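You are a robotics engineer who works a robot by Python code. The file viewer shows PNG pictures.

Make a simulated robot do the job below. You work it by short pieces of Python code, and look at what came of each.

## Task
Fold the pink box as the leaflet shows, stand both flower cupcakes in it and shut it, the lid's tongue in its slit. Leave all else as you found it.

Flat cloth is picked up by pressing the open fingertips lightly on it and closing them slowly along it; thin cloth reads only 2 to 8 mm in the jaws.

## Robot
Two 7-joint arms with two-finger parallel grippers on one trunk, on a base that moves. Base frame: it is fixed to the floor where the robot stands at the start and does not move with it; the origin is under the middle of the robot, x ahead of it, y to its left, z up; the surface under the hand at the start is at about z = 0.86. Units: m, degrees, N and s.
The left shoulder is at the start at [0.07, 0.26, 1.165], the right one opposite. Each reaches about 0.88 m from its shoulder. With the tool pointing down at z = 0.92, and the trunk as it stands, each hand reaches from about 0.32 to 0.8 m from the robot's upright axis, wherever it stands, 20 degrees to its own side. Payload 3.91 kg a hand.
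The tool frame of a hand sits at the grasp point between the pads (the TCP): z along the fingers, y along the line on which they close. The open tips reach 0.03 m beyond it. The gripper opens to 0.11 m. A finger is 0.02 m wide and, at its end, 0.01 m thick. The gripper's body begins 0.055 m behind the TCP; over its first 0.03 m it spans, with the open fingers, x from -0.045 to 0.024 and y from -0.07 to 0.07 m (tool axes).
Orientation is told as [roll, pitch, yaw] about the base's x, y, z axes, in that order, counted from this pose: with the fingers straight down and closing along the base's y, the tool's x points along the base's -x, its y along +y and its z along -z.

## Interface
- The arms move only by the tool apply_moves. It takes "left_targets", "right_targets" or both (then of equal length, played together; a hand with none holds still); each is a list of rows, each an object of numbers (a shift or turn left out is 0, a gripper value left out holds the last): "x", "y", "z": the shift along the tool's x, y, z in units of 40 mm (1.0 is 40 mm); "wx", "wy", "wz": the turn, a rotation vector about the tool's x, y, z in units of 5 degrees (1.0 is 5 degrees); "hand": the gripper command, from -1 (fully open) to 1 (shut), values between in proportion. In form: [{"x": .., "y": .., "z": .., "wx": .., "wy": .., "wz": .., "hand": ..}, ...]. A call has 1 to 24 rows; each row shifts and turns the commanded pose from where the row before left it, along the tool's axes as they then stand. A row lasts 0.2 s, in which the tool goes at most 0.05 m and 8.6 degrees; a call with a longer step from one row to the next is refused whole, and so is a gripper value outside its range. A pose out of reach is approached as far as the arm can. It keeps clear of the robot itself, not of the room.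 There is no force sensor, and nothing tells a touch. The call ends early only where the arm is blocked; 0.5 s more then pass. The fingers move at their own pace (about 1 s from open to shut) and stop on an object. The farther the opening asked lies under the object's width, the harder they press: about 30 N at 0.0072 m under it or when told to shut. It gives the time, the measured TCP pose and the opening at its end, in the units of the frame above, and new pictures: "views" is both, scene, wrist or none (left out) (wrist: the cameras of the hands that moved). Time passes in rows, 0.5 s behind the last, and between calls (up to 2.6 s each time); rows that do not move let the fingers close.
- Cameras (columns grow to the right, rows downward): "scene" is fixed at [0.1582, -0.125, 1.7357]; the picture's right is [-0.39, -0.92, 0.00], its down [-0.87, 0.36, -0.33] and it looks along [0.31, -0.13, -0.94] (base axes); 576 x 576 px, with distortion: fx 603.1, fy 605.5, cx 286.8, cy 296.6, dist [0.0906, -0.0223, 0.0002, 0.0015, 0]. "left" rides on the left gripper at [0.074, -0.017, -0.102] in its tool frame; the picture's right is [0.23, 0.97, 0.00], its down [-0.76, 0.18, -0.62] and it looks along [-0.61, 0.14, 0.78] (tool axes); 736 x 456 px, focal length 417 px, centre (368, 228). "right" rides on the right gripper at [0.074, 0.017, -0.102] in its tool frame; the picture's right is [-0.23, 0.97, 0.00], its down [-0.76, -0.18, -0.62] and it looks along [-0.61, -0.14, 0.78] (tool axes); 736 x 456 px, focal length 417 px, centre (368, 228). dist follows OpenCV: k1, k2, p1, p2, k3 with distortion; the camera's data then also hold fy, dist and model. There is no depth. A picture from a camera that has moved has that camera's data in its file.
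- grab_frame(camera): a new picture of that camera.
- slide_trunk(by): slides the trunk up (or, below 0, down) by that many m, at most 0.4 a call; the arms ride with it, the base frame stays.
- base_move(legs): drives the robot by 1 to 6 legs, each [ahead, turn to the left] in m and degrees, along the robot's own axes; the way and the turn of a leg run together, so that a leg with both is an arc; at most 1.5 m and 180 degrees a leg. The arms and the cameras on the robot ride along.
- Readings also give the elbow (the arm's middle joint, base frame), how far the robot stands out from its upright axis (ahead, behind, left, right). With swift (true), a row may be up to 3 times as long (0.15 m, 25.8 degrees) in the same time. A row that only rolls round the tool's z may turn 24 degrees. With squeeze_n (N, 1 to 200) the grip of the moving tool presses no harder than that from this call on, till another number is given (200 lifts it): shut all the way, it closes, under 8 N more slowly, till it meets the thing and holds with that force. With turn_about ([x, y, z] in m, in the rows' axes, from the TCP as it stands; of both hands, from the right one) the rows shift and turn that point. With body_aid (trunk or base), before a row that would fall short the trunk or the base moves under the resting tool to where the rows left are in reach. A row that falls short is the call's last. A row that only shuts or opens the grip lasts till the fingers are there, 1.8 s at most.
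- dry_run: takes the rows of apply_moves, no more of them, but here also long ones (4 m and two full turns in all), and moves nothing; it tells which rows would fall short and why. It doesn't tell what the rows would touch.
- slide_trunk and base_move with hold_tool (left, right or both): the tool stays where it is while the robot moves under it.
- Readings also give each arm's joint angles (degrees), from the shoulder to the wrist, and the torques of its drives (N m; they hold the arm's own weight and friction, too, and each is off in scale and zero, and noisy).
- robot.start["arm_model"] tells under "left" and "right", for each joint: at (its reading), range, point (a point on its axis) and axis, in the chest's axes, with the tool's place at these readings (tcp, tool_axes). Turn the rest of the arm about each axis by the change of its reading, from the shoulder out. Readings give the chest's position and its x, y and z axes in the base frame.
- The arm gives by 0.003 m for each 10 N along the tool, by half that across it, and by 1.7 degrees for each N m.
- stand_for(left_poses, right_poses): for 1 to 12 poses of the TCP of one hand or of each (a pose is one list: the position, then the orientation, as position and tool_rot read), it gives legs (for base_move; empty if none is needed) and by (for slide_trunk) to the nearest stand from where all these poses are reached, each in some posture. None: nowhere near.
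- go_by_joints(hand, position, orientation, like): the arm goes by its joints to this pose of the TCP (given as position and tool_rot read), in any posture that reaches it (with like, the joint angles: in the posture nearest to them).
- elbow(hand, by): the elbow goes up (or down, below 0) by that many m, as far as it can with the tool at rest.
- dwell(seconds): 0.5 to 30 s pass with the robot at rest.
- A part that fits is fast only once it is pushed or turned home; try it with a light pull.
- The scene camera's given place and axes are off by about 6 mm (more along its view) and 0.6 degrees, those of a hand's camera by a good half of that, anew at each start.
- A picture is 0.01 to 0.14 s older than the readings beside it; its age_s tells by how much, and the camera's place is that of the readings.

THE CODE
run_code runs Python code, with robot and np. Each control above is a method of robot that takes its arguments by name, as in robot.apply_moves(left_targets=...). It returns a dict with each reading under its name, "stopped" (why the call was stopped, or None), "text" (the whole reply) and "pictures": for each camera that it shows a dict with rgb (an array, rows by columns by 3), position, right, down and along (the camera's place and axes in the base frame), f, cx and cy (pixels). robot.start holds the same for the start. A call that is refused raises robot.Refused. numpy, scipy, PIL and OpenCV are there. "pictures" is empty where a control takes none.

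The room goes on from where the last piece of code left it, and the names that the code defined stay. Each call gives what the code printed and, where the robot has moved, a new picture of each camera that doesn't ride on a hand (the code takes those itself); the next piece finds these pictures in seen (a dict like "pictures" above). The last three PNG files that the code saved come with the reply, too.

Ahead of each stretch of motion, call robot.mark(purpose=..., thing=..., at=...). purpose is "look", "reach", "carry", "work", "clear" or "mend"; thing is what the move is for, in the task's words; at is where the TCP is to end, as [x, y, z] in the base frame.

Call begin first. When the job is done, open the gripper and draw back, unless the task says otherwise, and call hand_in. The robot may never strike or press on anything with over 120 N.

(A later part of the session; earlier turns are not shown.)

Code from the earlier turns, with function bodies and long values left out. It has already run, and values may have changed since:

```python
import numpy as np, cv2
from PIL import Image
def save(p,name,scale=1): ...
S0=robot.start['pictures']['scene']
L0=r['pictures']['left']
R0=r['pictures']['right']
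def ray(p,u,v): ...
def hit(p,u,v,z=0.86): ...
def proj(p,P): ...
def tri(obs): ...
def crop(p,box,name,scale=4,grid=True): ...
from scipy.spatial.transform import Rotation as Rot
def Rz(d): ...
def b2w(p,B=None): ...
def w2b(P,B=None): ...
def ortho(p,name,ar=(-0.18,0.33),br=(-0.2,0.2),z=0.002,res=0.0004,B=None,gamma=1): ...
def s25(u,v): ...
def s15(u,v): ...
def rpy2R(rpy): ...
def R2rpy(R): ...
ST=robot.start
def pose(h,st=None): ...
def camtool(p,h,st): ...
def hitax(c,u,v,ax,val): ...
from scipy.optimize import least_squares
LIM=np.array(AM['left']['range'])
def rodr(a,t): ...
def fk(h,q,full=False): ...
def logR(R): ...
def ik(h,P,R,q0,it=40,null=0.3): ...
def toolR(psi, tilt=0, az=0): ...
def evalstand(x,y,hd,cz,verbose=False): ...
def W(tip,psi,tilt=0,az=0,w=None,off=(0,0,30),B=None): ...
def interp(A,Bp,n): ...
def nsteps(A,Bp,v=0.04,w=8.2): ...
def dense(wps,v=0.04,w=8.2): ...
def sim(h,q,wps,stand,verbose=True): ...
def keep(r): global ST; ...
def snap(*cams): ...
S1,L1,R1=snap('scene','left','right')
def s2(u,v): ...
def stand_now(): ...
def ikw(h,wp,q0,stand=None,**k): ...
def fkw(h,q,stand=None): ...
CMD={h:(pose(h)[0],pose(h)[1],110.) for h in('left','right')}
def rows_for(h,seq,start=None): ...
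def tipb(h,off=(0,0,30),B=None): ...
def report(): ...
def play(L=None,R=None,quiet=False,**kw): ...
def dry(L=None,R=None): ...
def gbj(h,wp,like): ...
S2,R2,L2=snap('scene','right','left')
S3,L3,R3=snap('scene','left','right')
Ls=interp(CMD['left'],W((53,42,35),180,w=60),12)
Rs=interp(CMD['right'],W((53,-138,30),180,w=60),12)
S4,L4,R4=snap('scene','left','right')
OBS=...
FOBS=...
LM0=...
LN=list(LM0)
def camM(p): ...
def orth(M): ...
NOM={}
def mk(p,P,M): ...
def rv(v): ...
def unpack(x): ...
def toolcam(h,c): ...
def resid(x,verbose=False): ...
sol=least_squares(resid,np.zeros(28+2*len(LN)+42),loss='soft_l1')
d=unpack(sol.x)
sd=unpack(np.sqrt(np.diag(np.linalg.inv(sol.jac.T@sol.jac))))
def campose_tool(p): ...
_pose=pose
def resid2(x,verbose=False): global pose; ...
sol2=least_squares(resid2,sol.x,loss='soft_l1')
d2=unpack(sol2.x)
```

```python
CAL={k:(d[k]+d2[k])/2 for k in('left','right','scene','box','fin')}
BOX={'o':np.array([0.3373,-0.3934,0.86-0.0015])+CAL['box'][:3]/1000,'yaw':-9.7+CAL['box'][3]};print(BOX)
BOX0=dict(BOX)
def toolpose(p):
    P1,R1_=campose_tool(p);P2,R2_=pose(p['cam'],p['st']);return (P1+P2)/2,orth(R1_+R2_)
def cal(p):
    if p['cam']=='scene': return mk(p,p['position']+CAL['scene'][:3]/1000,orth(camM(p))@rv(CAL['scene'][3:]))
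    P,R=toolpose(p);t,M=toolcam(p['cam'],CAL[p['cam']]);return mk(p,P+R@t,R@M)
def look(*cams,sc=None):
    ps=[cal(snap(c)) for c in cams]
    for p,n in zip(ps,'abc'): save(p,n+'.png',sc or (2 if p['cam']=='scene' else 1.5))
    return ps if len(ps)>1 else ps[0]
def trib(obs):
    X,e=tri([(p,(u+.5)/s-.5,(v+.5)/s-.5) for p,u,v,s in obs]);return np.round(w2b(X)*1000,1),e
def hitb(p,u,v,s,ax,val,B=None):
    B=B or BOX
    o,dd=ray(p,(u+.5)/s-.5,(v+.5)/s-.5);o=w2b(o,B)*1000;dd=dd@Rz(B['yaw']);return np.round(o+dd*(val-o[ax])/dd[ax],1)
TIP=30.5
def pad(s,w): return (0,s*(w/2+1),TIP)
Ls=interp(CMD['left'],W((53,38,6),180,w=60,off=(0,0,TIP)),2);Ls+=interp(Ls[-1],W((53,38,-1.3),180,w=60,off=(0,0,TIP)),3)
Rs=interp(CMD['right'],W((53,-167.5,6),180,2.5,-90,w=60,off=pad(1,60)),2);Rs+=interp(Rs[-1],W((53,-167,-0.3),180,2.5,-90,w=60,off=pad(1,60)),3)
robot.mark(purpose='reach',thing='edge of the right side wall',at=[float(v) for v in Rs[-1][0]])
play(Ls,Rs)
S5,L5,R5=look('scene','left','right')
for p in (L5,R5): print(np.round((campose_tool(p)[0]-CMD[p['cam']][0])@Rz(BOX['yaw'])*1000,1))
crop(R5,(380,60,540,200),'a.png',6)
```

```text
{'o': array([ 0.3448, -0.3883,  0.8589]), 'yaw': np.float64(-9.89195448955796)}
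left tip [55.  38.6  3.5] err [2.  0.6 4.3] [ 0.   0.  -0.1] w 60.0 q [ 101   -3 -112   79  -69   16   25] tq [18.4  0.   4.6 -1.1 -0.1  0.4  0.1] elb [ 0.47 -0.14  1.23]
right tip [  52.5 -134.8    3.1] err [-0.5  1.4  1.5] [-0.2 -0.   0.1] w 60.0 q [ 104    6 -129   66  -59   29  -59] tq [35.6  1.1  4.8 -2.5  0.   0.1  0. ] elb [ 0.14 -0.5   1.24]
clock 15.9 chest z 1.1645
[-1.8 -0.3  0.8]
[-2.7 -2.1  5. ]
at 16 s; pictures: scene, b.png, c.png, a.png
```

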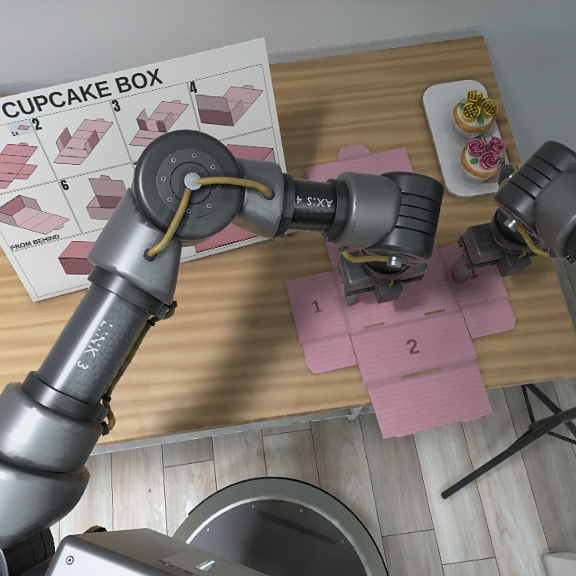

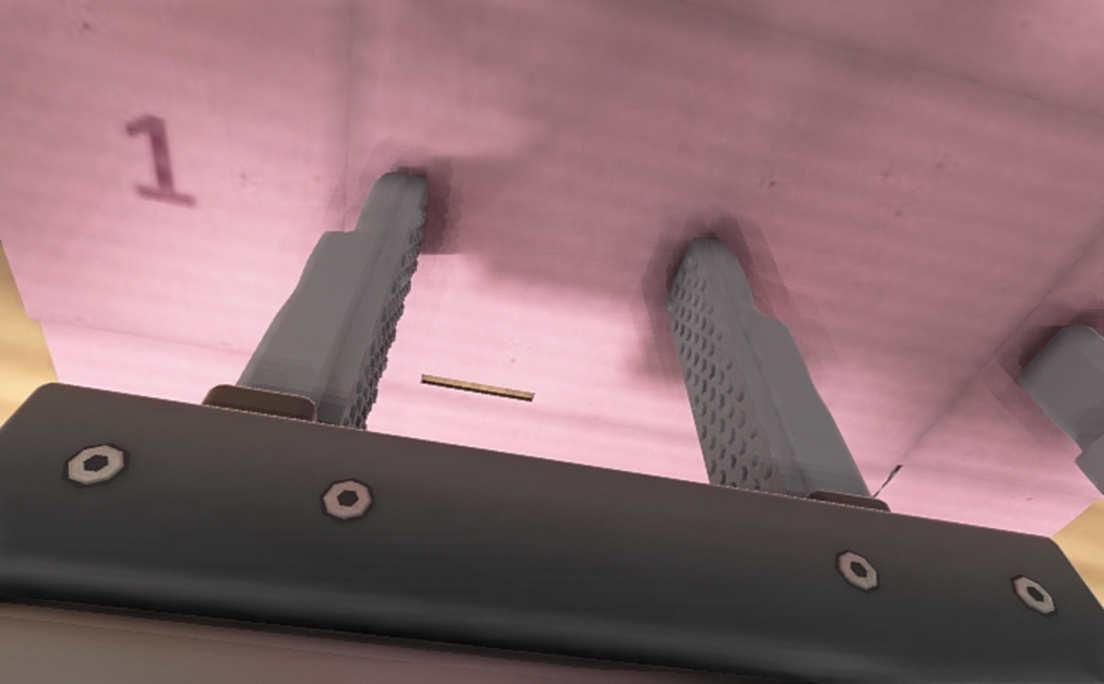

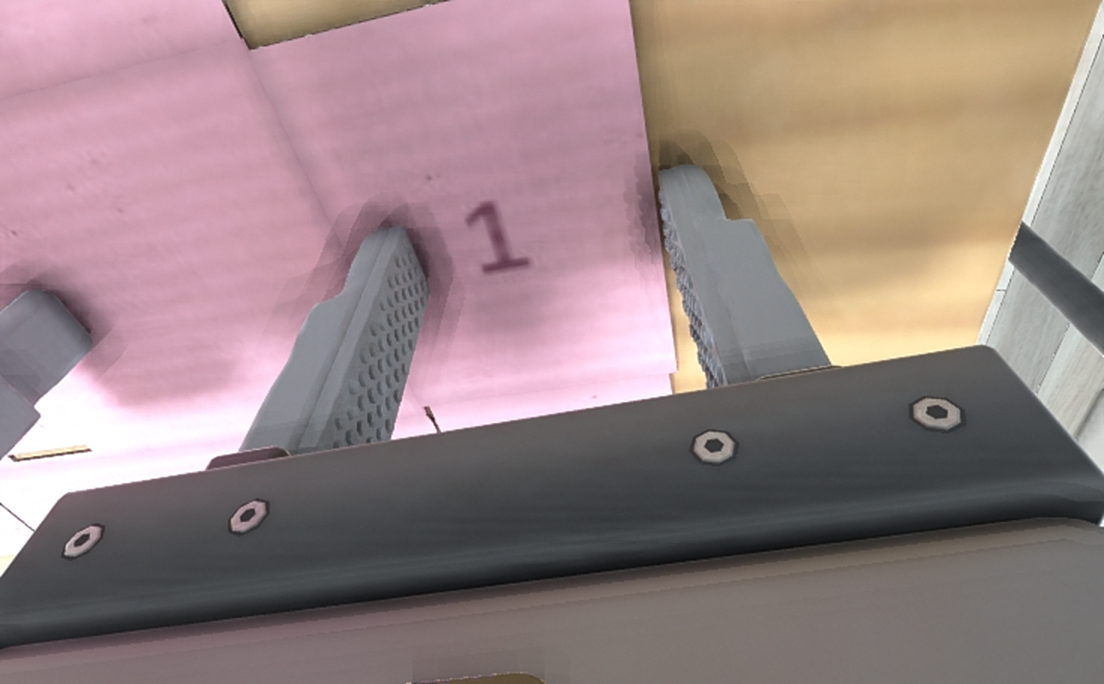

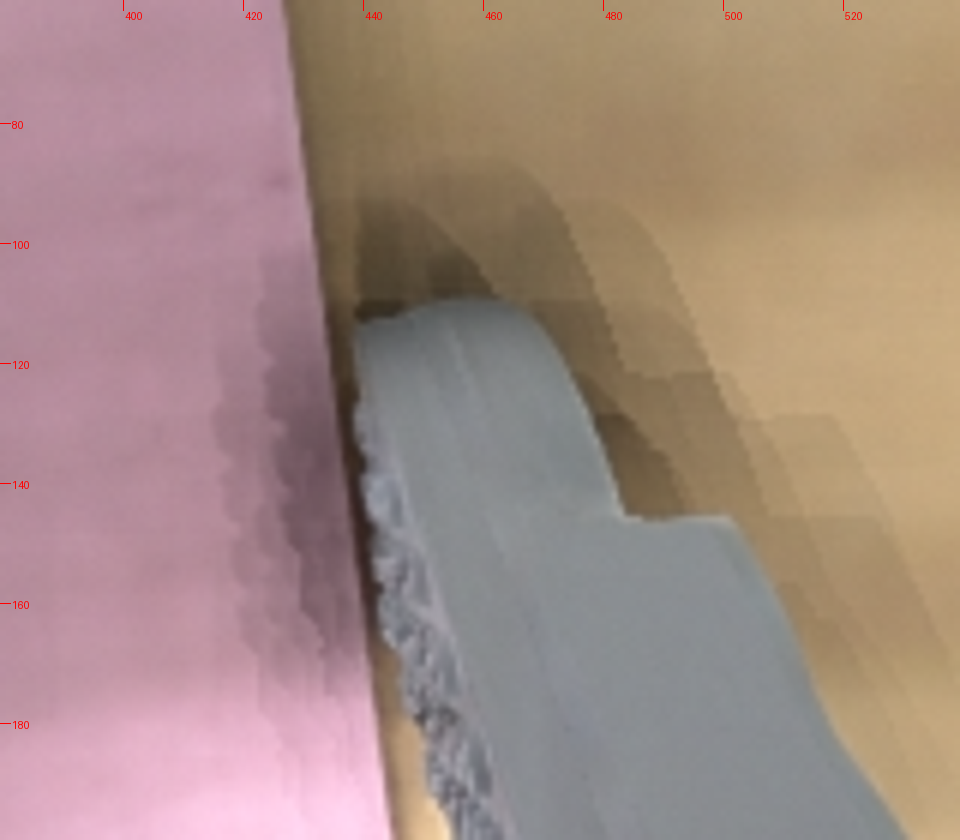

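```python
LM={n:np.array(LM0[n])+(d['lm'][2*i:2*i+2]+d2['lm'][2*i:2*i+2])/2 for i,n in enumerate(LN)}
def lmk(k): return np.array([LM[k[:-1]][0],LM[k[:-1]][1]*(1 if k[-1]=='L' else -1),1.5])
def pnp_t(p,ob,sc=1.5,B=None):
    X=b2w(np.array([lmk(k) if isinstance(k,str) else k for k in ob])/1000,B);uv=(np.array(list(ob.values()))+.5)/sc-.5
    f=lambda t:(proj(dict(p,position=p['position']+t/1000),X)-uv).ravel()
    s=least_squares(f,np.zeros(3));q=dict(p,position=p['position']+s.x/1000)
    h=p['cam'];t,M=toolcam(h,CAL[h]);R=camM(q)@M.T;P=q['position']-R@t
    print(h,'res',np.round(s.fun,1),'tool-cmd',np.round((P-CMD[h][0])@Rz(BOX['yaw'])*1000,1))
    return q,P,R
q,P,R=pnp_t(R5,dict(backR=(250,47),wallFR=(678,371),notchR=(427,408),slotIL=(90,450),slotOL=(12,459)))
print('outer pad',w2b(P+R@np.array(pad(1,60))/1000)*1000,'inner',w2b(P+R@np.array(pad(-1,60))/1000)*1000)
q,P,R=pnp_t(L5,dict(slotOL=(421,378),slotIL=(534,398),notchR=(899,466),wallFL=(28,317)))
print('pads',w2b(P+R@np.array(pad(1,60))/1000)*1000,w2b(P+R@np.array(pad(-1,60))/1000)*1000)
crop(L5,(640,190,736,340),'a.png',6);crop(R5,(0,170,100,320),'b.png',6);crop(R5,(120,0,260,60),'c.png',8)
```

```text
right res [-0.9  0.1  0.2  0.5  0.7 -0.1  0.1 -1.2  0.5  0.5] tool-cmd [-0.1  1.4  0.9]
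outer pad [  52.9924 -165.6854    0.7041] inner [  52.8567 -103.7355    3.193 ]
left res [-0.   0.  -1.1 -1.1  0.8  0.2  0.4  0.8] tool-cmd [ 0.6 -0.3  3.2]
pads [53.6001  6.7205  1.9278] [53.6776 68.7205  1.9552]
at 16 s; pictures: a.png, b.png, c.png
```

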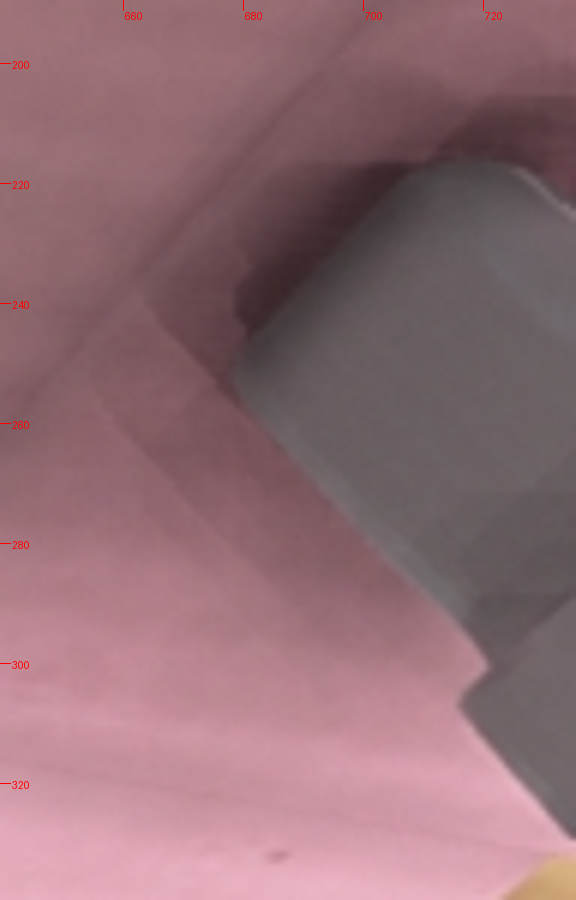

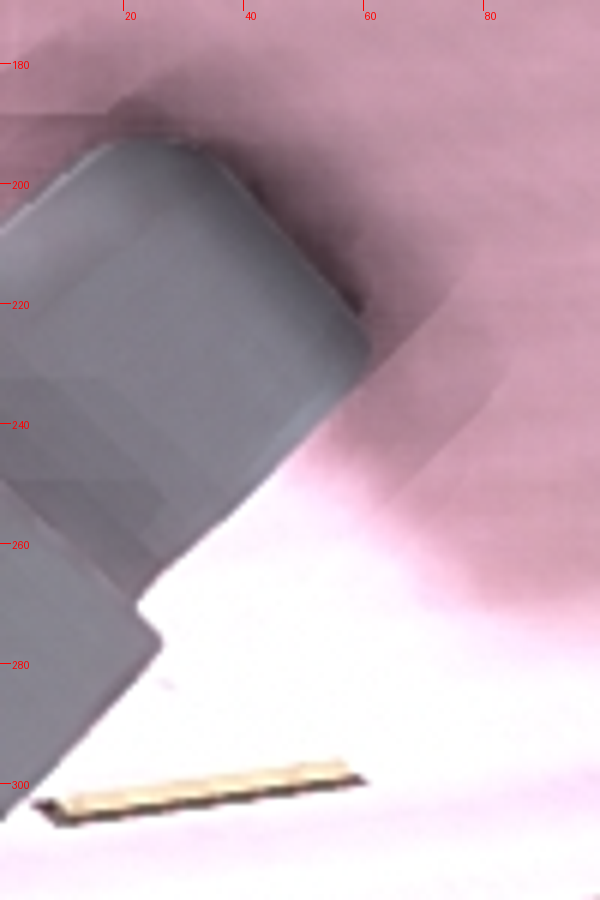

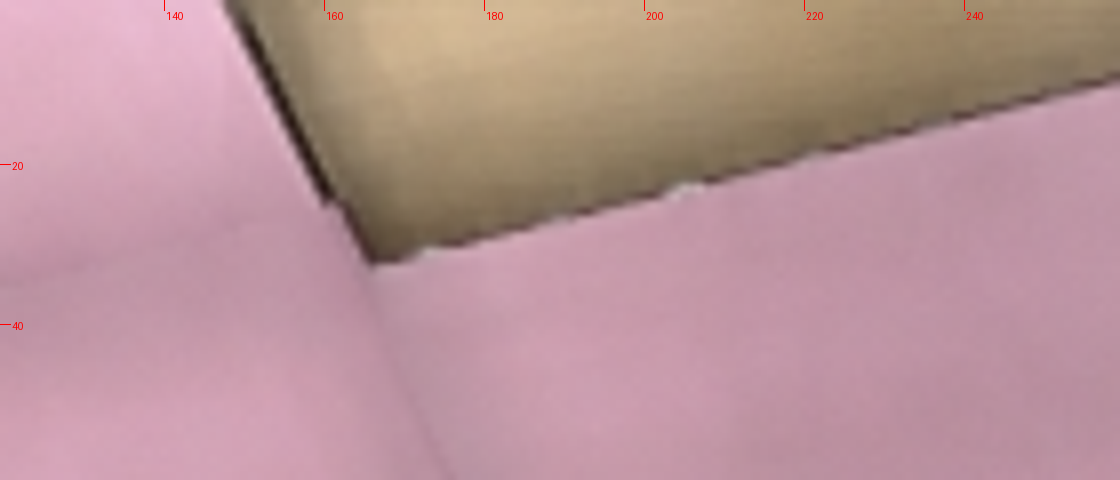

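```python
def wallwp(side,th,r,tau,w,a=53,db=0):
    # side=-1 right wall (right hand), +1 left wall (left hand); outer pad's tip on the arc
    b=side*(86.5+r*np.cos(np.radians(th)))+db;z=0.9+r*np.sin(np.radians(th))
    return W((a,b,z),180,tau,90*side,w=w,off=pad(-side,w))
Rs=[W((53,-164.5,-0.3),180,2.5,-90,w=60,off=pad(1,60)),W((53,-162,0),180,2.5,-90,w=60,off=pad(1,60))]
for th,r,tau in [(0.5,75.3,2.5),(3,75.3,3),(7,75.3,6),(12,75.5,10),(18,75.5,14),(25,75.5,18),(32,75.5,22),(40,75,25)]: Rs.append(wallwp(-1,th,r,tau,60))
robot.mark(purpose='work',thing='right side wall of the box',at=[float(v) for v in Rs[-1][0]])
play(None,Rs)
S6,L6,R6=look('scene','left','right')
```

```text
left tip [54.2 38.   2.8] err [ 1.2 -0.   3.6] [-0.  -0.1 -0.1] w 60.0 q [ 101   -3 -112   79  -70   15   25] tq [17.8  0.2  4.1 -1.2  0.1  0.2 -0. ] elb [ 0.47 -0.14  1.23]
right tip [  53.4 -115.9   62.2] err [ 0.3  0.3 -0.4] [-0.3 -0.1 -0.1] w 60.0 q [ 105   10 -126   57  -58   54  -67] tq [39.1  0.5  5.2 -3.2  0.3  0.3  0. ] elb [ 0.12 -0.52  1.25]
clock 18.3 chest z 1.1643
at 18 s; pictures: scene, a.png, b.png, c.png
```

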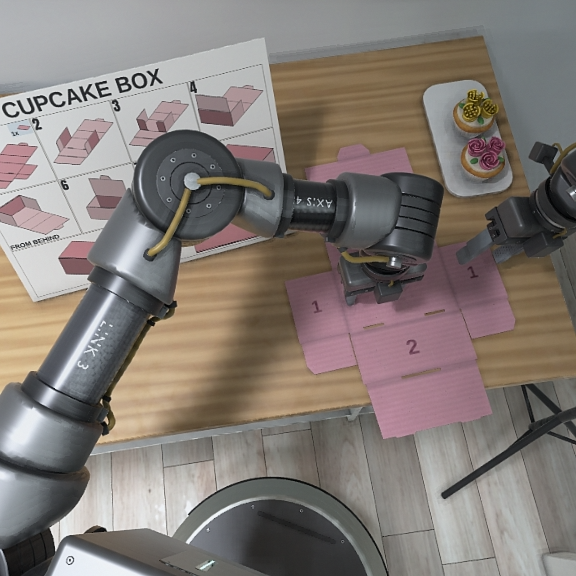

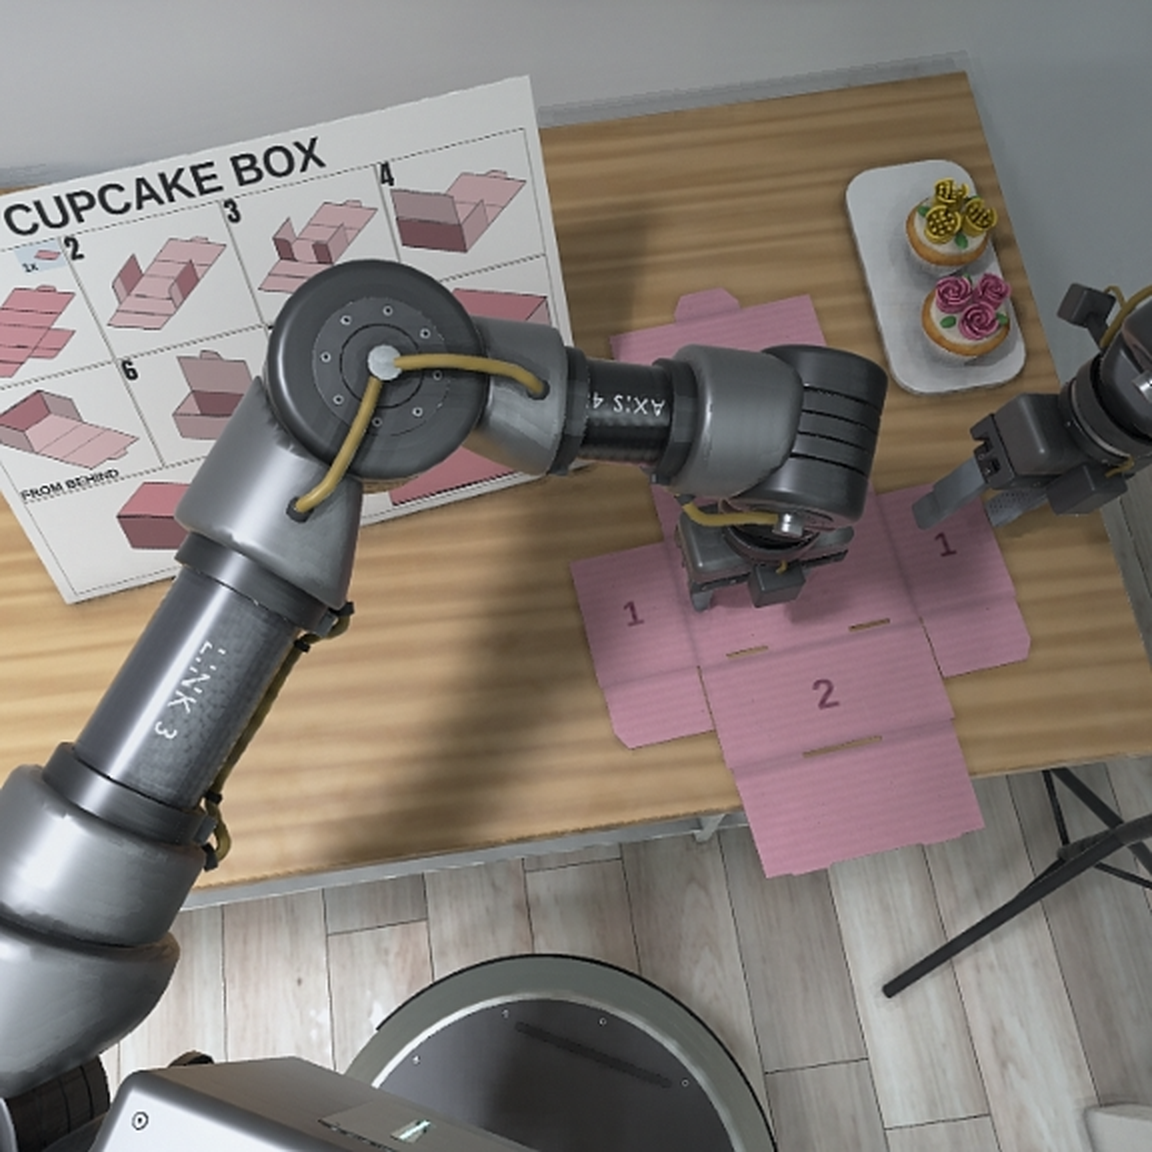

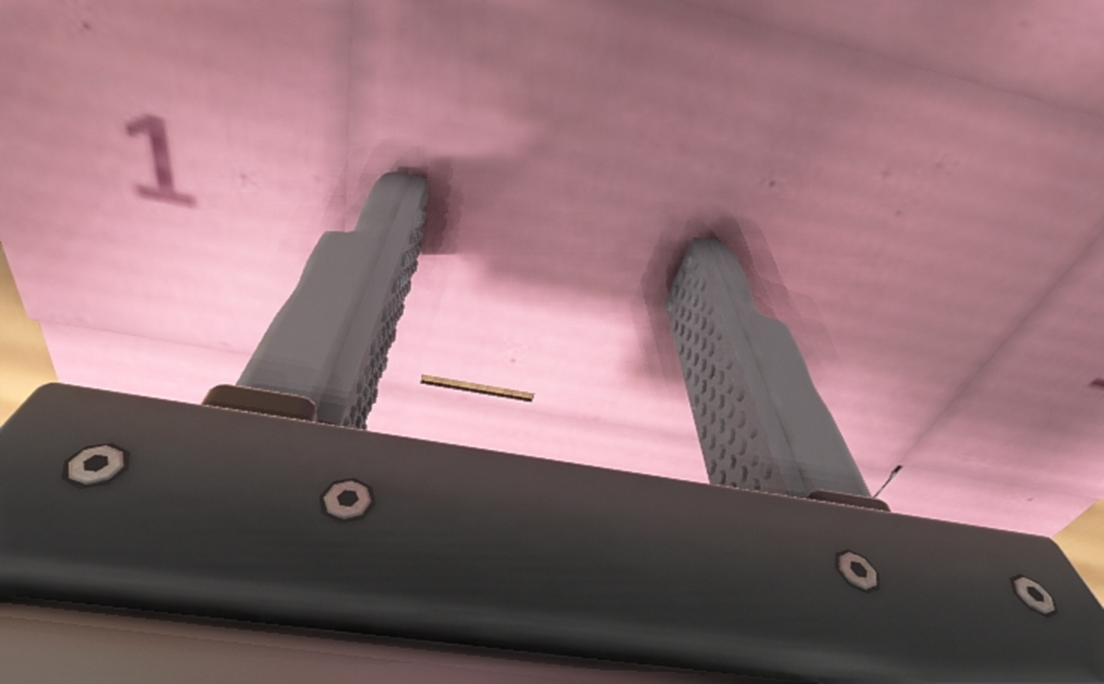

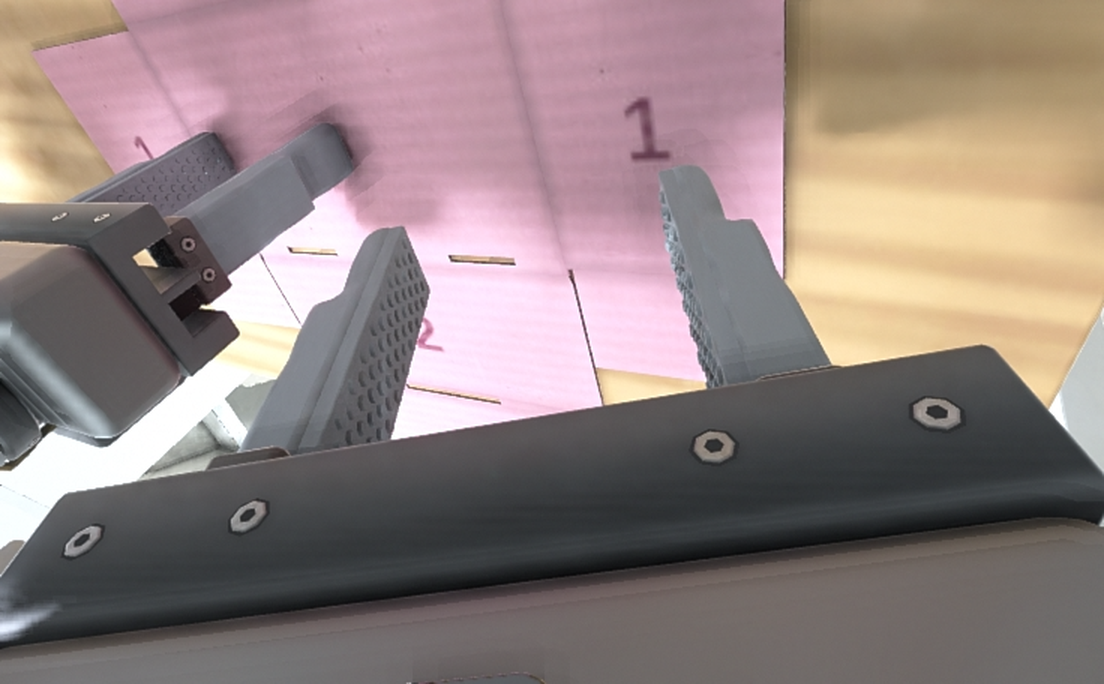

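```python
def shift(pa,pb,box):
    a=cv2.cvtColor(np.asarray(pa['rgb']).astype('uint8'),cv2.COLOR_RGB2LAB)[box[1]:box[3],box[0]:box[2],:].astype('float32')
    b=cv2.cvtColor(np.asarray(pb['rgb']).astype('uint8'),cv2.COLOR_RGB2LAB)[box[1]:box[3],box[0]:box[2],:].astype('float32')
    a=a[...,1]-a[...,2];b=b[...,1]-b[...,2]
    M=np.eye(2,3,dtype='float32')
    try: cc,M=cv2.findTransformECC(a,b,M,cv2.MOTION_TRANSLATION,(3,100,1e-5),None,3)
    except Exception as e: return None
    return np.round(M[:,2],2)
for nm,bx in dict(earR=(495,312,528,342),earRi=(462,322,490,348),earL=(296,352,330,384),wallBL=(278,270,304,296),tongue=(330,138,380,168),innerL=(372,424,400,446)).items():
    print(nm,shift(S3,S4,bx),shift(S4,S5,bx),shift(S5,S6,bx))
crop(R6,(340,0,560,290),'a.png',4)
a=np.asarray(L5['rgb'])[270:370,560:736];b=np.asarray(L6['rgb'])[270:370,560:736]
Image.fromarray(np.vstack([a,b]).astype('uint8')).resize((1056,1200),Image.BICUBIC).save('b.png')
print(hitb(R6,785,5,1.5,2,1.5),hitb(R6,784,270,1.5,2,1.5),hitb(R6,571,270,1.5,2,1.5),hitb(R6,515,262,1.5,2,1.5))
```

```text
earR [ 0.02 -0.04] [-0.01 -0.  ] [-0.3   0.16]
earRi [0.02 0.05] [ 0.03 -0.02] [-0.33  0.17]
earL [ 0.01 -0.01] [-0.06 -0.  ] [-0.19  0.19]
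wallBL [0.   0.01] [ 0.11 -0.03] [-0.3   0.23]
tongue None [0.02 0.22] [-0.34  0.19]
innerL [-0.05 -0.03] [0.11 0.05] [-0.3   0.18]
[  82.  -163.4    1.5] [   4.4 -163.1    1.5] [  0.2 -86.4   1.5] [  2.6 -62.3   1.5]
at 18 s; pictures: a.png, b.png
```

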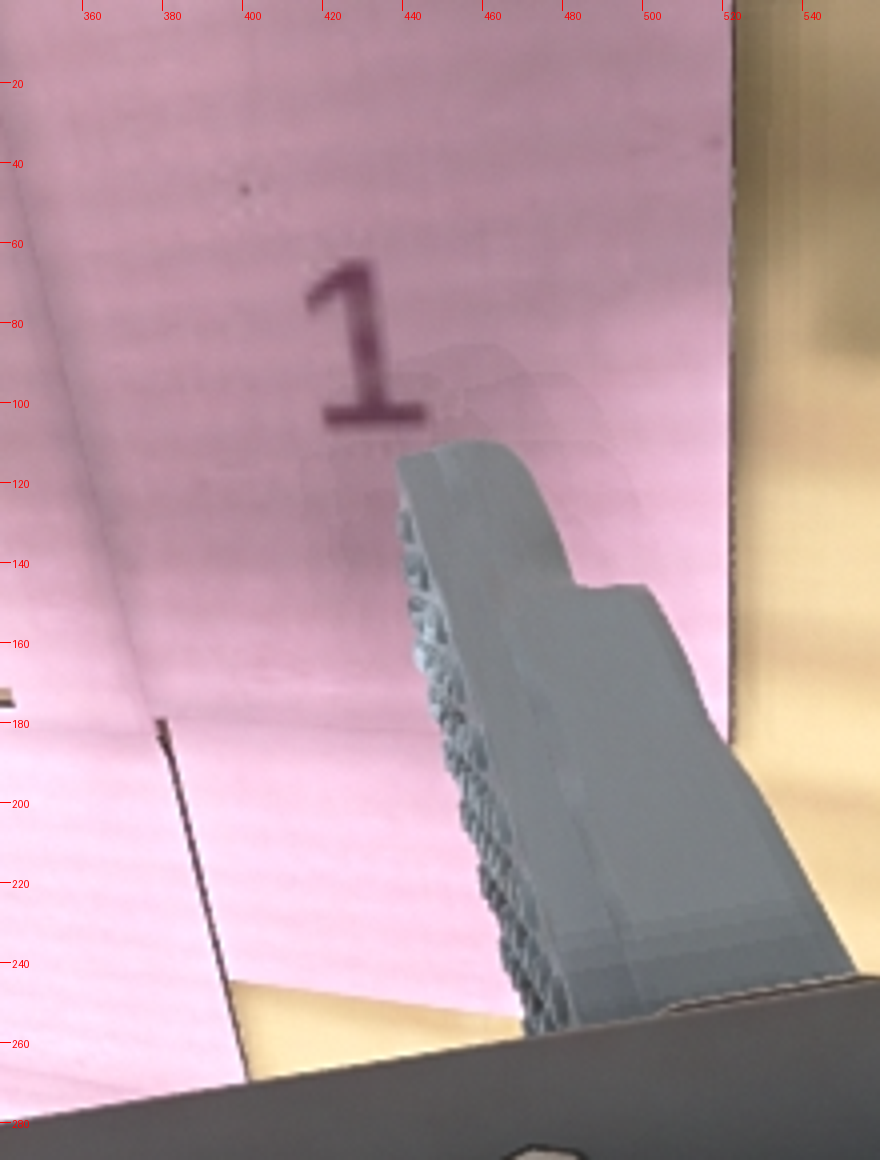

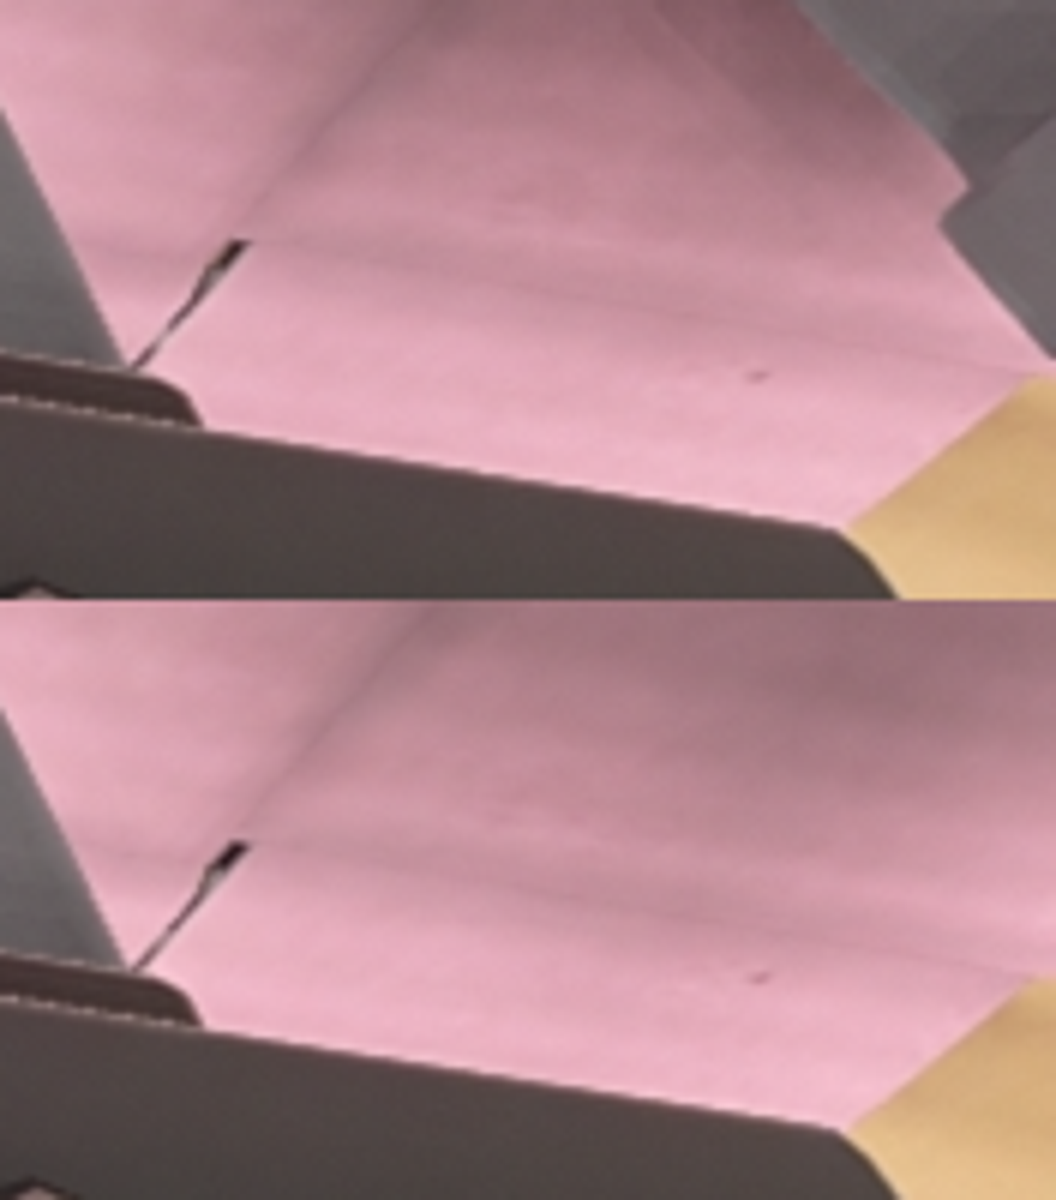

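```python
BOX['o']=BOX['o']+Rz(BOX['yaw'])@np.array([0,0.00055,0])
cS0=cal(S0);cR2=cal(R2);cL3=cal(L3);cR3=cal(R3);cR4=cal(R4);cR1=cal(R1);cL1=cal(L1)
E=[hitb(cR2,797,2,1.5,2,0),hitb(cR2,686,234,1.5,2,0),hitb(cL3,865,178,1.5,2,0),hitb(cL3,705,481,1.5,2,0),hitb(cS0,925,1008,2.5,2,0),hitb(cS0,1225,966,2.5,2,0),hitb(cS0,0,1152,2.5,2,0),hitb(cS0,1438,941,2.5,2,0)]
print(np.array(E));E=np.array(E);k=np.polyfit(E[:,1],E[:,0],1);print(k,np.degrees(np.arctan(k[0])),E[:,0]-np.polyval(k,E[:,1]))
print('leaf corner',hitb(cL1,775,232,1.5,2,0),hitb(cL3,231,207,1.5,2,0),hitb(cS0,741,580,2.5,2,0),trib([(cL1,775,232,1.5),(cL3,231,207,1.5),(cS0,741,580,2.5)]))
obs=[(cR3,850,100),(cR3,1090,315),(cR4,930,188),(cR4,1095,342),(cR1,550,200),(cR1,550,405),(R5,1025,250),(R5,1095,315)]
def f(x):
    out=[]
    for p,u,v in obs:
        o,dd=ray(p,*s15(u,v));n=np.array([dd[1],-dd[0]]);n/=np.linalg.norm(n);out.append((x-o[:2])@n)
    return out
s=least_squares(f,[0.1,-0.77]);POLE=s.x;print('pole',POLE,np.round(s.fun,3))
def segdist(p,a,b):
    t=np.clip((p-a)@(b-a)/((b-a)@(b-a)+1e-12),0,1);return np.linalg.norm(p-a-t*(b-a))
def sim(h,q,wps,stand=None,verbose=True):
    stand=stand or stand_now();q=np.array(q,float)
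    for i,(A,Bp) in enumerate(zip(wps[:-1],wps[1:])):
        me=0;mm=999;pd=9
        for wp in interp(A,Bp,nsteps(A,Bp)):
            q,e=ikw(h,wp,q,stand,it=10,null=0.1)
            me=max(me,e);mm=min(mm,np.min(np.minimum(q-LIM[:,0],LIM[:,1]-q)))
            P,R,pts=fkw(h,q,stand);pd=min([pd]+[segdist(POLE,pts[j,:2],pts[j+1,:2]) for j in range(1,6)])
        x,y,hd,cz=stand;wr=Rz(-hd)@(pts[5]-[x,y,0])
        if verbose: print(h,i,'err %.3f margin %d pole %.2f'%(me,mm,pd),np.round(q).astype(int),'elb',np.round(pts[3],2),'wrist(robot)',np.round(wr,2))
    return q
def newbox(db,edge_a=-6):
    yaw=BOX['yaw']-np.degrees(np.arctan(k[0]));e=b2w(np.array([np.polyval(k,db),db,0])/1000)
    return {'o':e-Rz(yaw)@np.array([edge_a/1000,0,0]),'yaw':yaw}
B1=newbox(30);print(B1,'lid corner',w2b(b2w([0.2944,0.0866,0],B1))*1000)
for cz in (1.165,1.25):
    st=stand_now()[:3]+(cz,)
    Wb=lambda *a,**kk:W(*a,B=B1,**kk)
    sim('right',ST['right_joint angles'],[CMD['right'],Wb((-24,-175,10),180,40,-85,off=pad(1,40)),Wb((-24,-150,-15),180,40,-85,off=pad(1,40)),Wb((10,-130,45),180,40,-90,off=pad(1,40)),Wb((40,-60,60),180,35,-90,off=pad(1,20)),Wb((-35,-100,20),180,20,-135),Wb((10,-55,20),180,20,-150),Wb((60,-30,110),180),Wb((60,-30,0),180),Wb((50,-60,110),180),Wb((-60,-105,10),180,40,-90),Wb((-60,-70,-20),180,40,-90),Wb((-30,-50,60),140,40,-140),Wb((-10,0,130),90,30,180),Wb((40,0,100),90,15,180),Wb((0,0,30),90)],st)
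    sim('left',ST['left_joint angles'],[CMD['left'],Wb((53,38,0),180),Wb((30,80,110),180),Wb((-24,175,10),180,40,85,off=pad(-1,40)),Wb((-24,150,-15),180,40,85,off=pad(-1,40)),Wb((10,130,45),180,40,90,off=pad(-1,40)),Wb((40,60,60),180,35,90,off=pad(-1,20)),Wb((-35,100,20),180,20,135),Wb((10,55,20),180,20,150),Wb((50,30,110),180),Wb((88,0,0),180,30,0)],st)
```

```text
[[-129.9 -201.1    0. ]
 [-121.8  -84.4    0. ]
 [-104.5   84.9    0. ]
 [ -86.3  303.5    0. ]
 [-107.    84.9    0. ]
 [-121.3  -92.     0. ]
 [ -65.3  612.5    0. ]
 [-133.5 -215.4    0. ]]
[   0.0826 -113.7906] 4.723232235988308 [ 0.5061 -1.036   2.2759  2.4145 -0.2241  0.092  -2.1161 -1.9123]
leaf corner [185.8 127.5   0. ] [186.  128.2   0. ] [185.3 126.9   0. ] (array([184.8, 127.1,   1.7]), [array([0. , 0.1]), array([ 0.5, -0.1]), array([-0. , -0.2])])
pole [ 0.1167 -0.7707] [ 0.003 -0.002  0.002 -0.001 -0.     0.    -0.001 -0.001]
{'o': array([ 0.2462, -0.3406,  0.8589]), 'yaw': np.float64(-14.61518672554627)} lid corner [195.1988  91.5702   0.    ]
right 0 err 0.000 margin 22 pole 0.15 [  97   46 -110   95  -61   41  -64] elb [-0.08 -0.62  1.19] wrist(robot) [ 0.54 -0.36  1.05]
right 1 err 0.000 margin 25 pole 0.16 [  92   45 -108   98  -58   37  -61] elb [-0.08 -0.62  1.17] wrist(robot) [ 0.53 -0.34  1.03]
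right 2 err 0.000 margin 24 pole 0.17 [  96   44 -102  100  -59   38  -54] elb [-0.07 -0.61  1.19] wrist(robot) [ 0.54 -0.31  1.09]
right 3 err 0.000 margin 25 pole 0.19 [ 97  35 -99 103 -59  30 -43] elb [-0.01 -0.6   1.2 ] wrist(robot) [ 0.53 -0.23  1.11]
right 4 err 0.000 margin 12 pole 0.21 [  97   47 -102  131  -62   -5  -35] elb [-0.09 -0.62  1.19] wrist(robot) [ 0.4  -0.26  1.09]
right 5 err 0.000 margin 12 pole 0.21 [  98   34 -102  130  -64  -12  -24] elb [-0.01 -0.6   1.2 ] wrist(robot) [ 0.41 -0.19  1.09]
right 6 err 0.000 margin 11 pole 0.21 [ 115   12 -107  107  -72   20  -24] elb [ 0.1  -0.51  1.32] wrist(robot) [ 0.48 -0.09  1.19]
right 7 err 0.000 margin 15 pole 0.26 [ 105   10 -115  106  -65    8  -24] elb [ 0.12 -0.52  1.25] wrist(robot) [ 0.48 -0.09  1.08]
right 8 err 0.000 margin 15 pole 0.25 [ 118   16 -112  109  -68   21  -26] elb [ 0.07 -0.52  1.33] wrist(robot) [ 0.48 -0.12  1.19]
right 9 err 0.000 margin 19 pole 0.19 [  93   52 -108  113  -52   30  -53] elb [-0.12 -0.62  1.17] wrist(robot) [ 0.47 -0.33  1.04]
right 10 err 0.000 margin 29 pole 0.20 [  87   50 -105  115  -51   23  -50] elb [-0.11 -0.62  1.14] wrist(robot) [ 0.46 -0.3   1.01]
right 11 err 0.000 margin 2 pole 0.22 [ 87  56 -91 142 -50 -15   2] elb [-0.14 -0.62  1.15] wrist(robot) [ 0.35 -0.28  1.09]
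right 12 err 0.056 margin 0 pole 0.23 [ 127   14 -110  144  -62  -18  105] elb [ 0.06 -0.49  1.38] wrist(robot) [ 0.33 -0.13  1.19]
right 13 err 0.000 margin 5 pole 0.27 [ 119   13 -110  127  -61    1   85] elb [ 0.08 -0.5   1.34] wrist(robot) [ 0.4  -0.09  1.17]
right 14 err 0.000 margin 19 pole 0.26 [ 111   10 -114  122  -63    7   81] elb [ 0.11 -0.51  1.29] wrist(robot) [ 0.41 -0.09  1.11]
left 0 err 0.000 margin 15 pole 0.49 [ 102   -6 -109   99  -68    9   42] elb [ 0.45 -0.15  1.24] wrist(robot) [ 0.44 -0.03  1.08]
left 1 err 0.000 margin 15 pole 0.50 [ 118    0 -103  113  -67   21   52] elb [ 0.46 -0.1   1.33] wrist(robot) [ 0.4  -0.    1.19]
left 2 err 0.081 margin 0 pole 0.57 [  92   24 -109  144  -52  -49   50] elb [0.58 0.   1.17] wrist(robot) [0.31 0.16 1.04]
left 3 err 0.026 margin 0 pole 0.68 [  86   22 -108  144  -50  -49   43] elb [ 0.57 -0.01  1.13] wrist(robot) [0.29 0.15 1.02]
left 4 err 0.029 margin 0 pole 0.66 [ 100   21 -106  144  -52  -40   53] elb [ 0.56 -0.02  1.22] wrist(robot) [0.32 0.14 1.09]
left 5 err 0.000 margin 4 pole 0.60 [ 101   16 -102  131  -53  -25   47] elb [ 0.55 -0.04  1.23] wrist(robot) [0.36 0.09 1.11]
left 6 err 0.000 margin 5 pole 0.59 [ 113  -18 -110  135  -69  -17   88] elb [ 0.37 -0.18  1.3 ] wrist(robot) [0.26 0.01 1.09]
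left 7 err 0.000 margin 6 pole 0.53 [ 113  -16 -112  120  -68  -10   72] elb [ 0.38 -0.18  1.29] wrist(robot) [ 0.32 -0.03  1.09]
left 8 err 0.000 margin 12 pole 0.48 [ 118   -6 -108   99  -65   25   44] elb [ 0.43 -0.13  1.33] wrist(robot) [ 0.44 -0.04  1.19]
left 9 err 0.000 margin 17 pole 0.48 [  98   -6 -118   65  -58   48   16] elb [ 0.46 -0.15  1.2 ] wrist(robot) [0.59 0.01 1.05]
right 0 err 0.000 margin 25 pole 0.14 [  86   44 -109   88  -58   37  -70] elb [-0.07 -0.61  1.22] wrist(robot) [ 0.54 -0.36  1.05]
right 1 err 0.000 margin 28 pole 0.16 [  81   42 -107   90  -56   33  -68] elb [-0.06 -0.61  1.2 ] wrist(robot) [ 0.53 -0.34  1.03]
right 2 err 0.000 margin 26 pole 0.16 [  85   42 -101   94  -58   32  -61] elb [-0.06 -0.61  1.22] wrist(robot) [ 0.54 -0.31  1.09]
right 3 err 0.000 margin 26 pole 0.19 [ 86  34 -99  99 -58  23 -50] elb [-0.01 -0.6   1.22] wrist(robot) [ 0.53 -0.23  1.11]
right 4 err 0.000 margin 18 pole 0.20 [  82   46 -102  125  -58  -15  -45] elb [-0.09 -0.61  1.21] wrist(robot) [ 0.4  -0.26  1.09]
right 5 err 0.000 margin 19 pole 0.21 [  83   34 -102  123  -62  -23  -35] elb [-0.01 -0.6   1.2 ] wrist(robot) [ 0.41 -0.19  1.09]
right 6 err 0.000 margin 10 pole 0.20 [ 103   12 -107  106  -73    9  -25] elb [ 0.12 -0.52  1.33] wrist(robot) [ 0.48 -0.09  1.19]
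right 7 err 0.000 margin 14 pole 0.25 [  93   10 -115   99  -65   -1  -29] elb [ 0.13 -0.52  1.25] wrist(robot) [ 0.48 -0.09  1.08]
right 8 err 0.000 margin 14 pole 0.24 [ 106   16 -112  108  -69   10  -27] elb [ 0.09 -0.54  1.34] wrist(robot) [ 0.48 -0.12  1.19]
right 9 err 0.000 margin 20 pole 0.19 [  81   49 -107  105  -50   24  -61] elb [-0.11 -0.61  1.2 ] wrist(robot) [ 0.47 -0.33  1.04]
right 10 err 0.000 margin 34 pole 0.20 [  75   47 -104  106  -49   18  -60] elb [-0.09 -0.61  1.17] wrist(robot) [ 0.46 -0.3   1.01]
right 11 err 0.000 margin 9 pole 0.22 [ 69  55 -89 135 -44 -22 -15] elb [-0.15 -0.61  1.16] wrist(robot) [ 0.35 -0.28  1.09]
right 12 err 0.031 margin 0 pole 0.21 [ 112    8 -118  144  -67  -36  108] elb [ 0.12 -0.5   1.38] wrist(robot) [ 0.32 -0.13  1.18]
right 13 err 0.000 margin 7 pole 0.25 [ 107   11 -113  125  -63  -12   83] elb [ 0.11 -0.52  1.35] wrist(robot) [ 0.4  -0.09  1.17]
right 14 err 0.000 margin 20 pole 0.25 [  98    9 -116  117  -64   -4   77] elb [ 0.13 -0.52  1.29] wrist(robot) [ 0.41 -0.09  1.11]
left 0 err 0.000 margin 16 pole 0.49 [  91   -7 -113   92  -67    0   36] elb [ 0.45 -0.16  1.25] wrist(robot) [ 0.44 -0.03  1.08]
left 1 err 0.000 margin 14 pole 0.50 [ 106   -2 -106  112  -69    9   51] elb [ 0.47 -0.13  1.34] wrist(robot) [ 0.4  -0.    1.19]
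left 2 err 0.000 margin 1 pole 0.57 [  65   34 -101  143  -44  -53   15] elb [0.57 0.08 1.1 ] wrist(robot) [0.26 0.17 1.05]
left 3 err 0.000 margin 7 pole 0.69 [ 59  32 -97 136 -42 -52   8] elb [0.55 0.08 1.07] wrist(robot) [0.27 0.15 1.03]
left 4 err 0.000 margin 4 pole 0.67 [ 75  26 -99 140 -54 -48  31] elb [0.57 0.02 1.16] wrist(robot) [0.3  0.14 1.09]
left 5 err 0.000 margin 10 pole 0.60 [ 82  18 -98 126 -57 -35  33] elb [ 0.56 -0.03  1.19] wrist(robot) [0.36 0.09 1.11]
left 6 err 0.000 margin 4 pole 0.59 [  96  -19 -118  128  -76  -29   85] elb [ 0.39 -0.2   1.27] wrist(robot) [0.26 0.01 1.09]
left 7 err 0.000 margin 5 pole 0.53 [  97  -17 -118  114  -72  -21   68] elb [ 0.4  -0.19  1.28] wrist(robot) [ 0.32 -0.03  1.09]
left 8 err 0.000 margin 11 pole 0.48 [ 106   -7 -109   98  -67   13   42] elb [ 0.44 -0.15  1.34] wrist(robot) [ 0.44 -0.04  1.19]
left 9 err 0.000 margin 14 pole 0.48 [  87   -9 -120   55  -60   44    8] elb [ 0.44 -0.16  1.22] wrist(robot) [0.59 0.01 1.05]
at 18 s; pictures: none, as the robot has not moved
```

```python
LB0=hit(cS0,*s25(87,753),0.859);LB1=hit(cS0,*s25(741,580),0.859);le=(LB1-LB0)/np.linalg.norm(LB1-LB0)
o,dd=ray(cS0,*s25(660,95));LT1=o+dd*((LB1-o)@le/(dd@le));print(LB0,LB1,LT1)
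def leafdist(p):
    u=np.clip((p-LB0)@le,0,np.linalg.norm(LB1-LB0));up=LT1-LB1;v=np.clip((p-LB0)@up/(up@up),0,1);return np.linalg.norm(p-(LB0+u*le+v*up))
def sim(h,q,wps,stand=None,verbose=True):
    stand=stand or stand_now();q=np.array(q,float);tot=[0,999,9,9]
    for i,(A,Bp) in enumerate(zip(wps[:-1],wps[1:])):
        me=0;mm=999;pd=9;ld=9
        for wp in interp(A,Bp,nsteps(A,Bp)):
            q,e=ikw(h,wp,q,stand,it=10,null=0.05)
            me=max(me,e);mm=min(mm,np.min(np.minimum(q-LIM[:,0],LIM[:,1]-q)))
            P,R,pts=fkw(h,q,stand);pd=min([pd]+[segdist(POLE,pts[j,:2],pts[j+1,:2]) for j in range(1,6)])
            ld=min([ld]+[leafdist(pts[j]+(pts[j+1]-pts[j])*s) for j in range(2,6) for s in(0,.5,1)])
        x,y,hd,cz=stand;wr=Rz(-hd)@(pts[5]-[x,y,0])
        if verbose: print(h,i,'err %.3f margin %d pole %.2f leaf %.2f'%(me,mm,pd,ld),np.round(q).astype(int),'elb',np.round(pts[3],2),'wrist(robot)',np.round(wr,2))
        tot=[max(tot[0],me),min(tot[1],mm),min(tot[2],pd),min(tot[3],ld)]
    return q,np.round(tot,3)
for db in (0,20):
  B1=newbox(db);Wb=lambda *a,**kk:W(*a,B=B1,**kk)
  for hd,cz in ((-42.3,1.165),(-42.3,1.22),(-30,1.165)):
    st=(0,0,hd,cz)
    for tau,az in ((35,90),(38,60),(45,45)):
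        _,t1=sim('left',ST['left_joint angles'],[Wb((53,38,0),180),Wb((30,80,110),180),Wb((-26,175,10),180,tau,az,off=pad(-1,40)),Wb((-26,152,-13),180,tau,az,off=pad(-1,40)),Wb((10,130,45),180,30,90,off=pad(-1,40))],st,False)
        _,t2=sim('right',ST['right_joint angles'],[Wb((0,-150,60),180),Wb((-26,-175,10),180,tau,-az,off=pad(1,40)),Wb((-26,-152,-13),180,tau,-az,off=pad(1,40)),Wb((10,-130,45),180,30,-90,off=pad(1,40))],st,False)
        print(db,hd,cz,tau,az,t1,t2)
```

```text
[0.5976 0.1234 0.859 ] [ 0.5492 -0.2945  0.859 ] [ 0.7038 -0.3124  1.1161]
0 -42.3 1.165 35 90 [0.044 0.    0.475 0.205] [ 0.    17.254  0.135  0.482]
0 -42.3 1.165 38 60 [0.    5.047 0.475 0.137] [ 0.    12.629  0.156  0.47 ]
0 -42.3 1.165 45 45 [0.    6.741 0.475 0.124] [0.002 0.    0.175 0.444]
0 -42.3 1.22 35 90 [0.    0.315 0.475 0.179] [ 0.    20.76   0.133  0.482]
0 -42.3 1.22 38 60 [0.    9.988 0.475 0.147] [ 0.    15.014  0.156  0.47 ]
0 -42.3 1.22 45 45 [0.    9.983 0.475 0.14 ] [0.    0.419 0.171 0.444]
0 -30 1.165 35 90 [0.    1.309 0.475 0.209] [ 0.    12.189  0.131  0.482]
0 -30 1.165 38 60 [0.    1.309 0.475 0.174] [ 0.    10.682  0.137  0.47 ]
0 -30 1.165 45 45 [0.    1.309 0.475 0.163] [0.    3.649 0.153 0.445]
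20 -42.3 1.165 35 90 [0.073 0.    0.495 0.205] [ 0.    17.321  0.153  0.468]
20 -42.3 1.165 38 60 [0.    2.153 0.495 0.132] [ 0.    14.111  0.169  0.454]
20 -42.3 1.165 45 45 [0.    2.993 0.495 0.122] [0.    6.436 0.184 0.428]
20 -42.3 1.22 35 90 [0.023 0.    0.495 0.173] [ 0.    20.652  0.149  0.468]
20 -42.3 1.22 38 60 [0.    6.413 0.495 0.143] [ 0.    16.317  0.168  0.454]
20 -42.3 1.22 45 45 [0.    6.399 0.495 0.138] [0.    7.026 0.18  0.428]
20 -30 1.165 35 90 [0.    2.178 0.495 0.203] [ 0.    12.795  0.146  0.468]
20 -30 1.165 38 60 [0.    4.462 0.495 0.17 ] [ 0.    11.591  0.146  0.454]
20 -30 1.165 45 45 [0.    4.462 0.495 0.161] [0.    5.654 0.158 0.428]
at 18 s; pictures: none, as the robot has not moved
```

```python
def ease(A,Bp,n):
    rvv=logR(A[1].T@Bp[1]);out=[]
    for i in range(1,n+1):
        t=i/n;s=0.5*t+0.5*(3*t*t-2*t**3)
        out.append((A[0]+(Bp[0]-A[0])*s,A[1]@Rot.from_rotvec(rvv*s).as_matrix(),Bp[2] if (A[2] is None or Bp[2] is None) else A[2]+(Bp[2]-A[2])*s))
    return out
B1=newbox(10,-7)
Ls=ease(CMD['left'],W((53,37.5,-0.5),180,w=60,off=(0,0,TIP),B=B1),9)
Rs=ease(CMD['right'],W((-26,-182,18),180,38,-60,w=40,off=pad(1,40),B=B1),9)
dry(Ls,Rs)
robot.mark(purpose='mend',thing='pink box, slid to the table edge to get under its side walls',at=[float(v) for v in Ls[-1][0]])
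BOX=B1
play(Ls,Rs)
S7,L7,R7=look('scene','left','right')
```

```text
every row is in reach
left tip [53.  37.5  2.2] err [-0.2  0.   2.2] [ 0.  -0.3  0.2] w 60.0 q [ 101   -8 -107   93  -71   10   39] tq [14.2  0.1  4.3  0.5  0.7  0.6 -0.1] elb [ 0.44 -0.16  1.23]
right tip [ -23.9 -163.5   27.6] err [-0.   1.1 -2. ] [-0.1 -0.1  0. ] w 40.0 q [ 105   30 -129   82  -67   55  -70] tq [34.2 -1.9  5.9 -1.6 -0.   0.4  0. ] elb [ 0.01 -0.59  1.23]
clock 20.9 chest z 1.1674
at 21 s; pictures: scene, a.png, b.png, c.png
```

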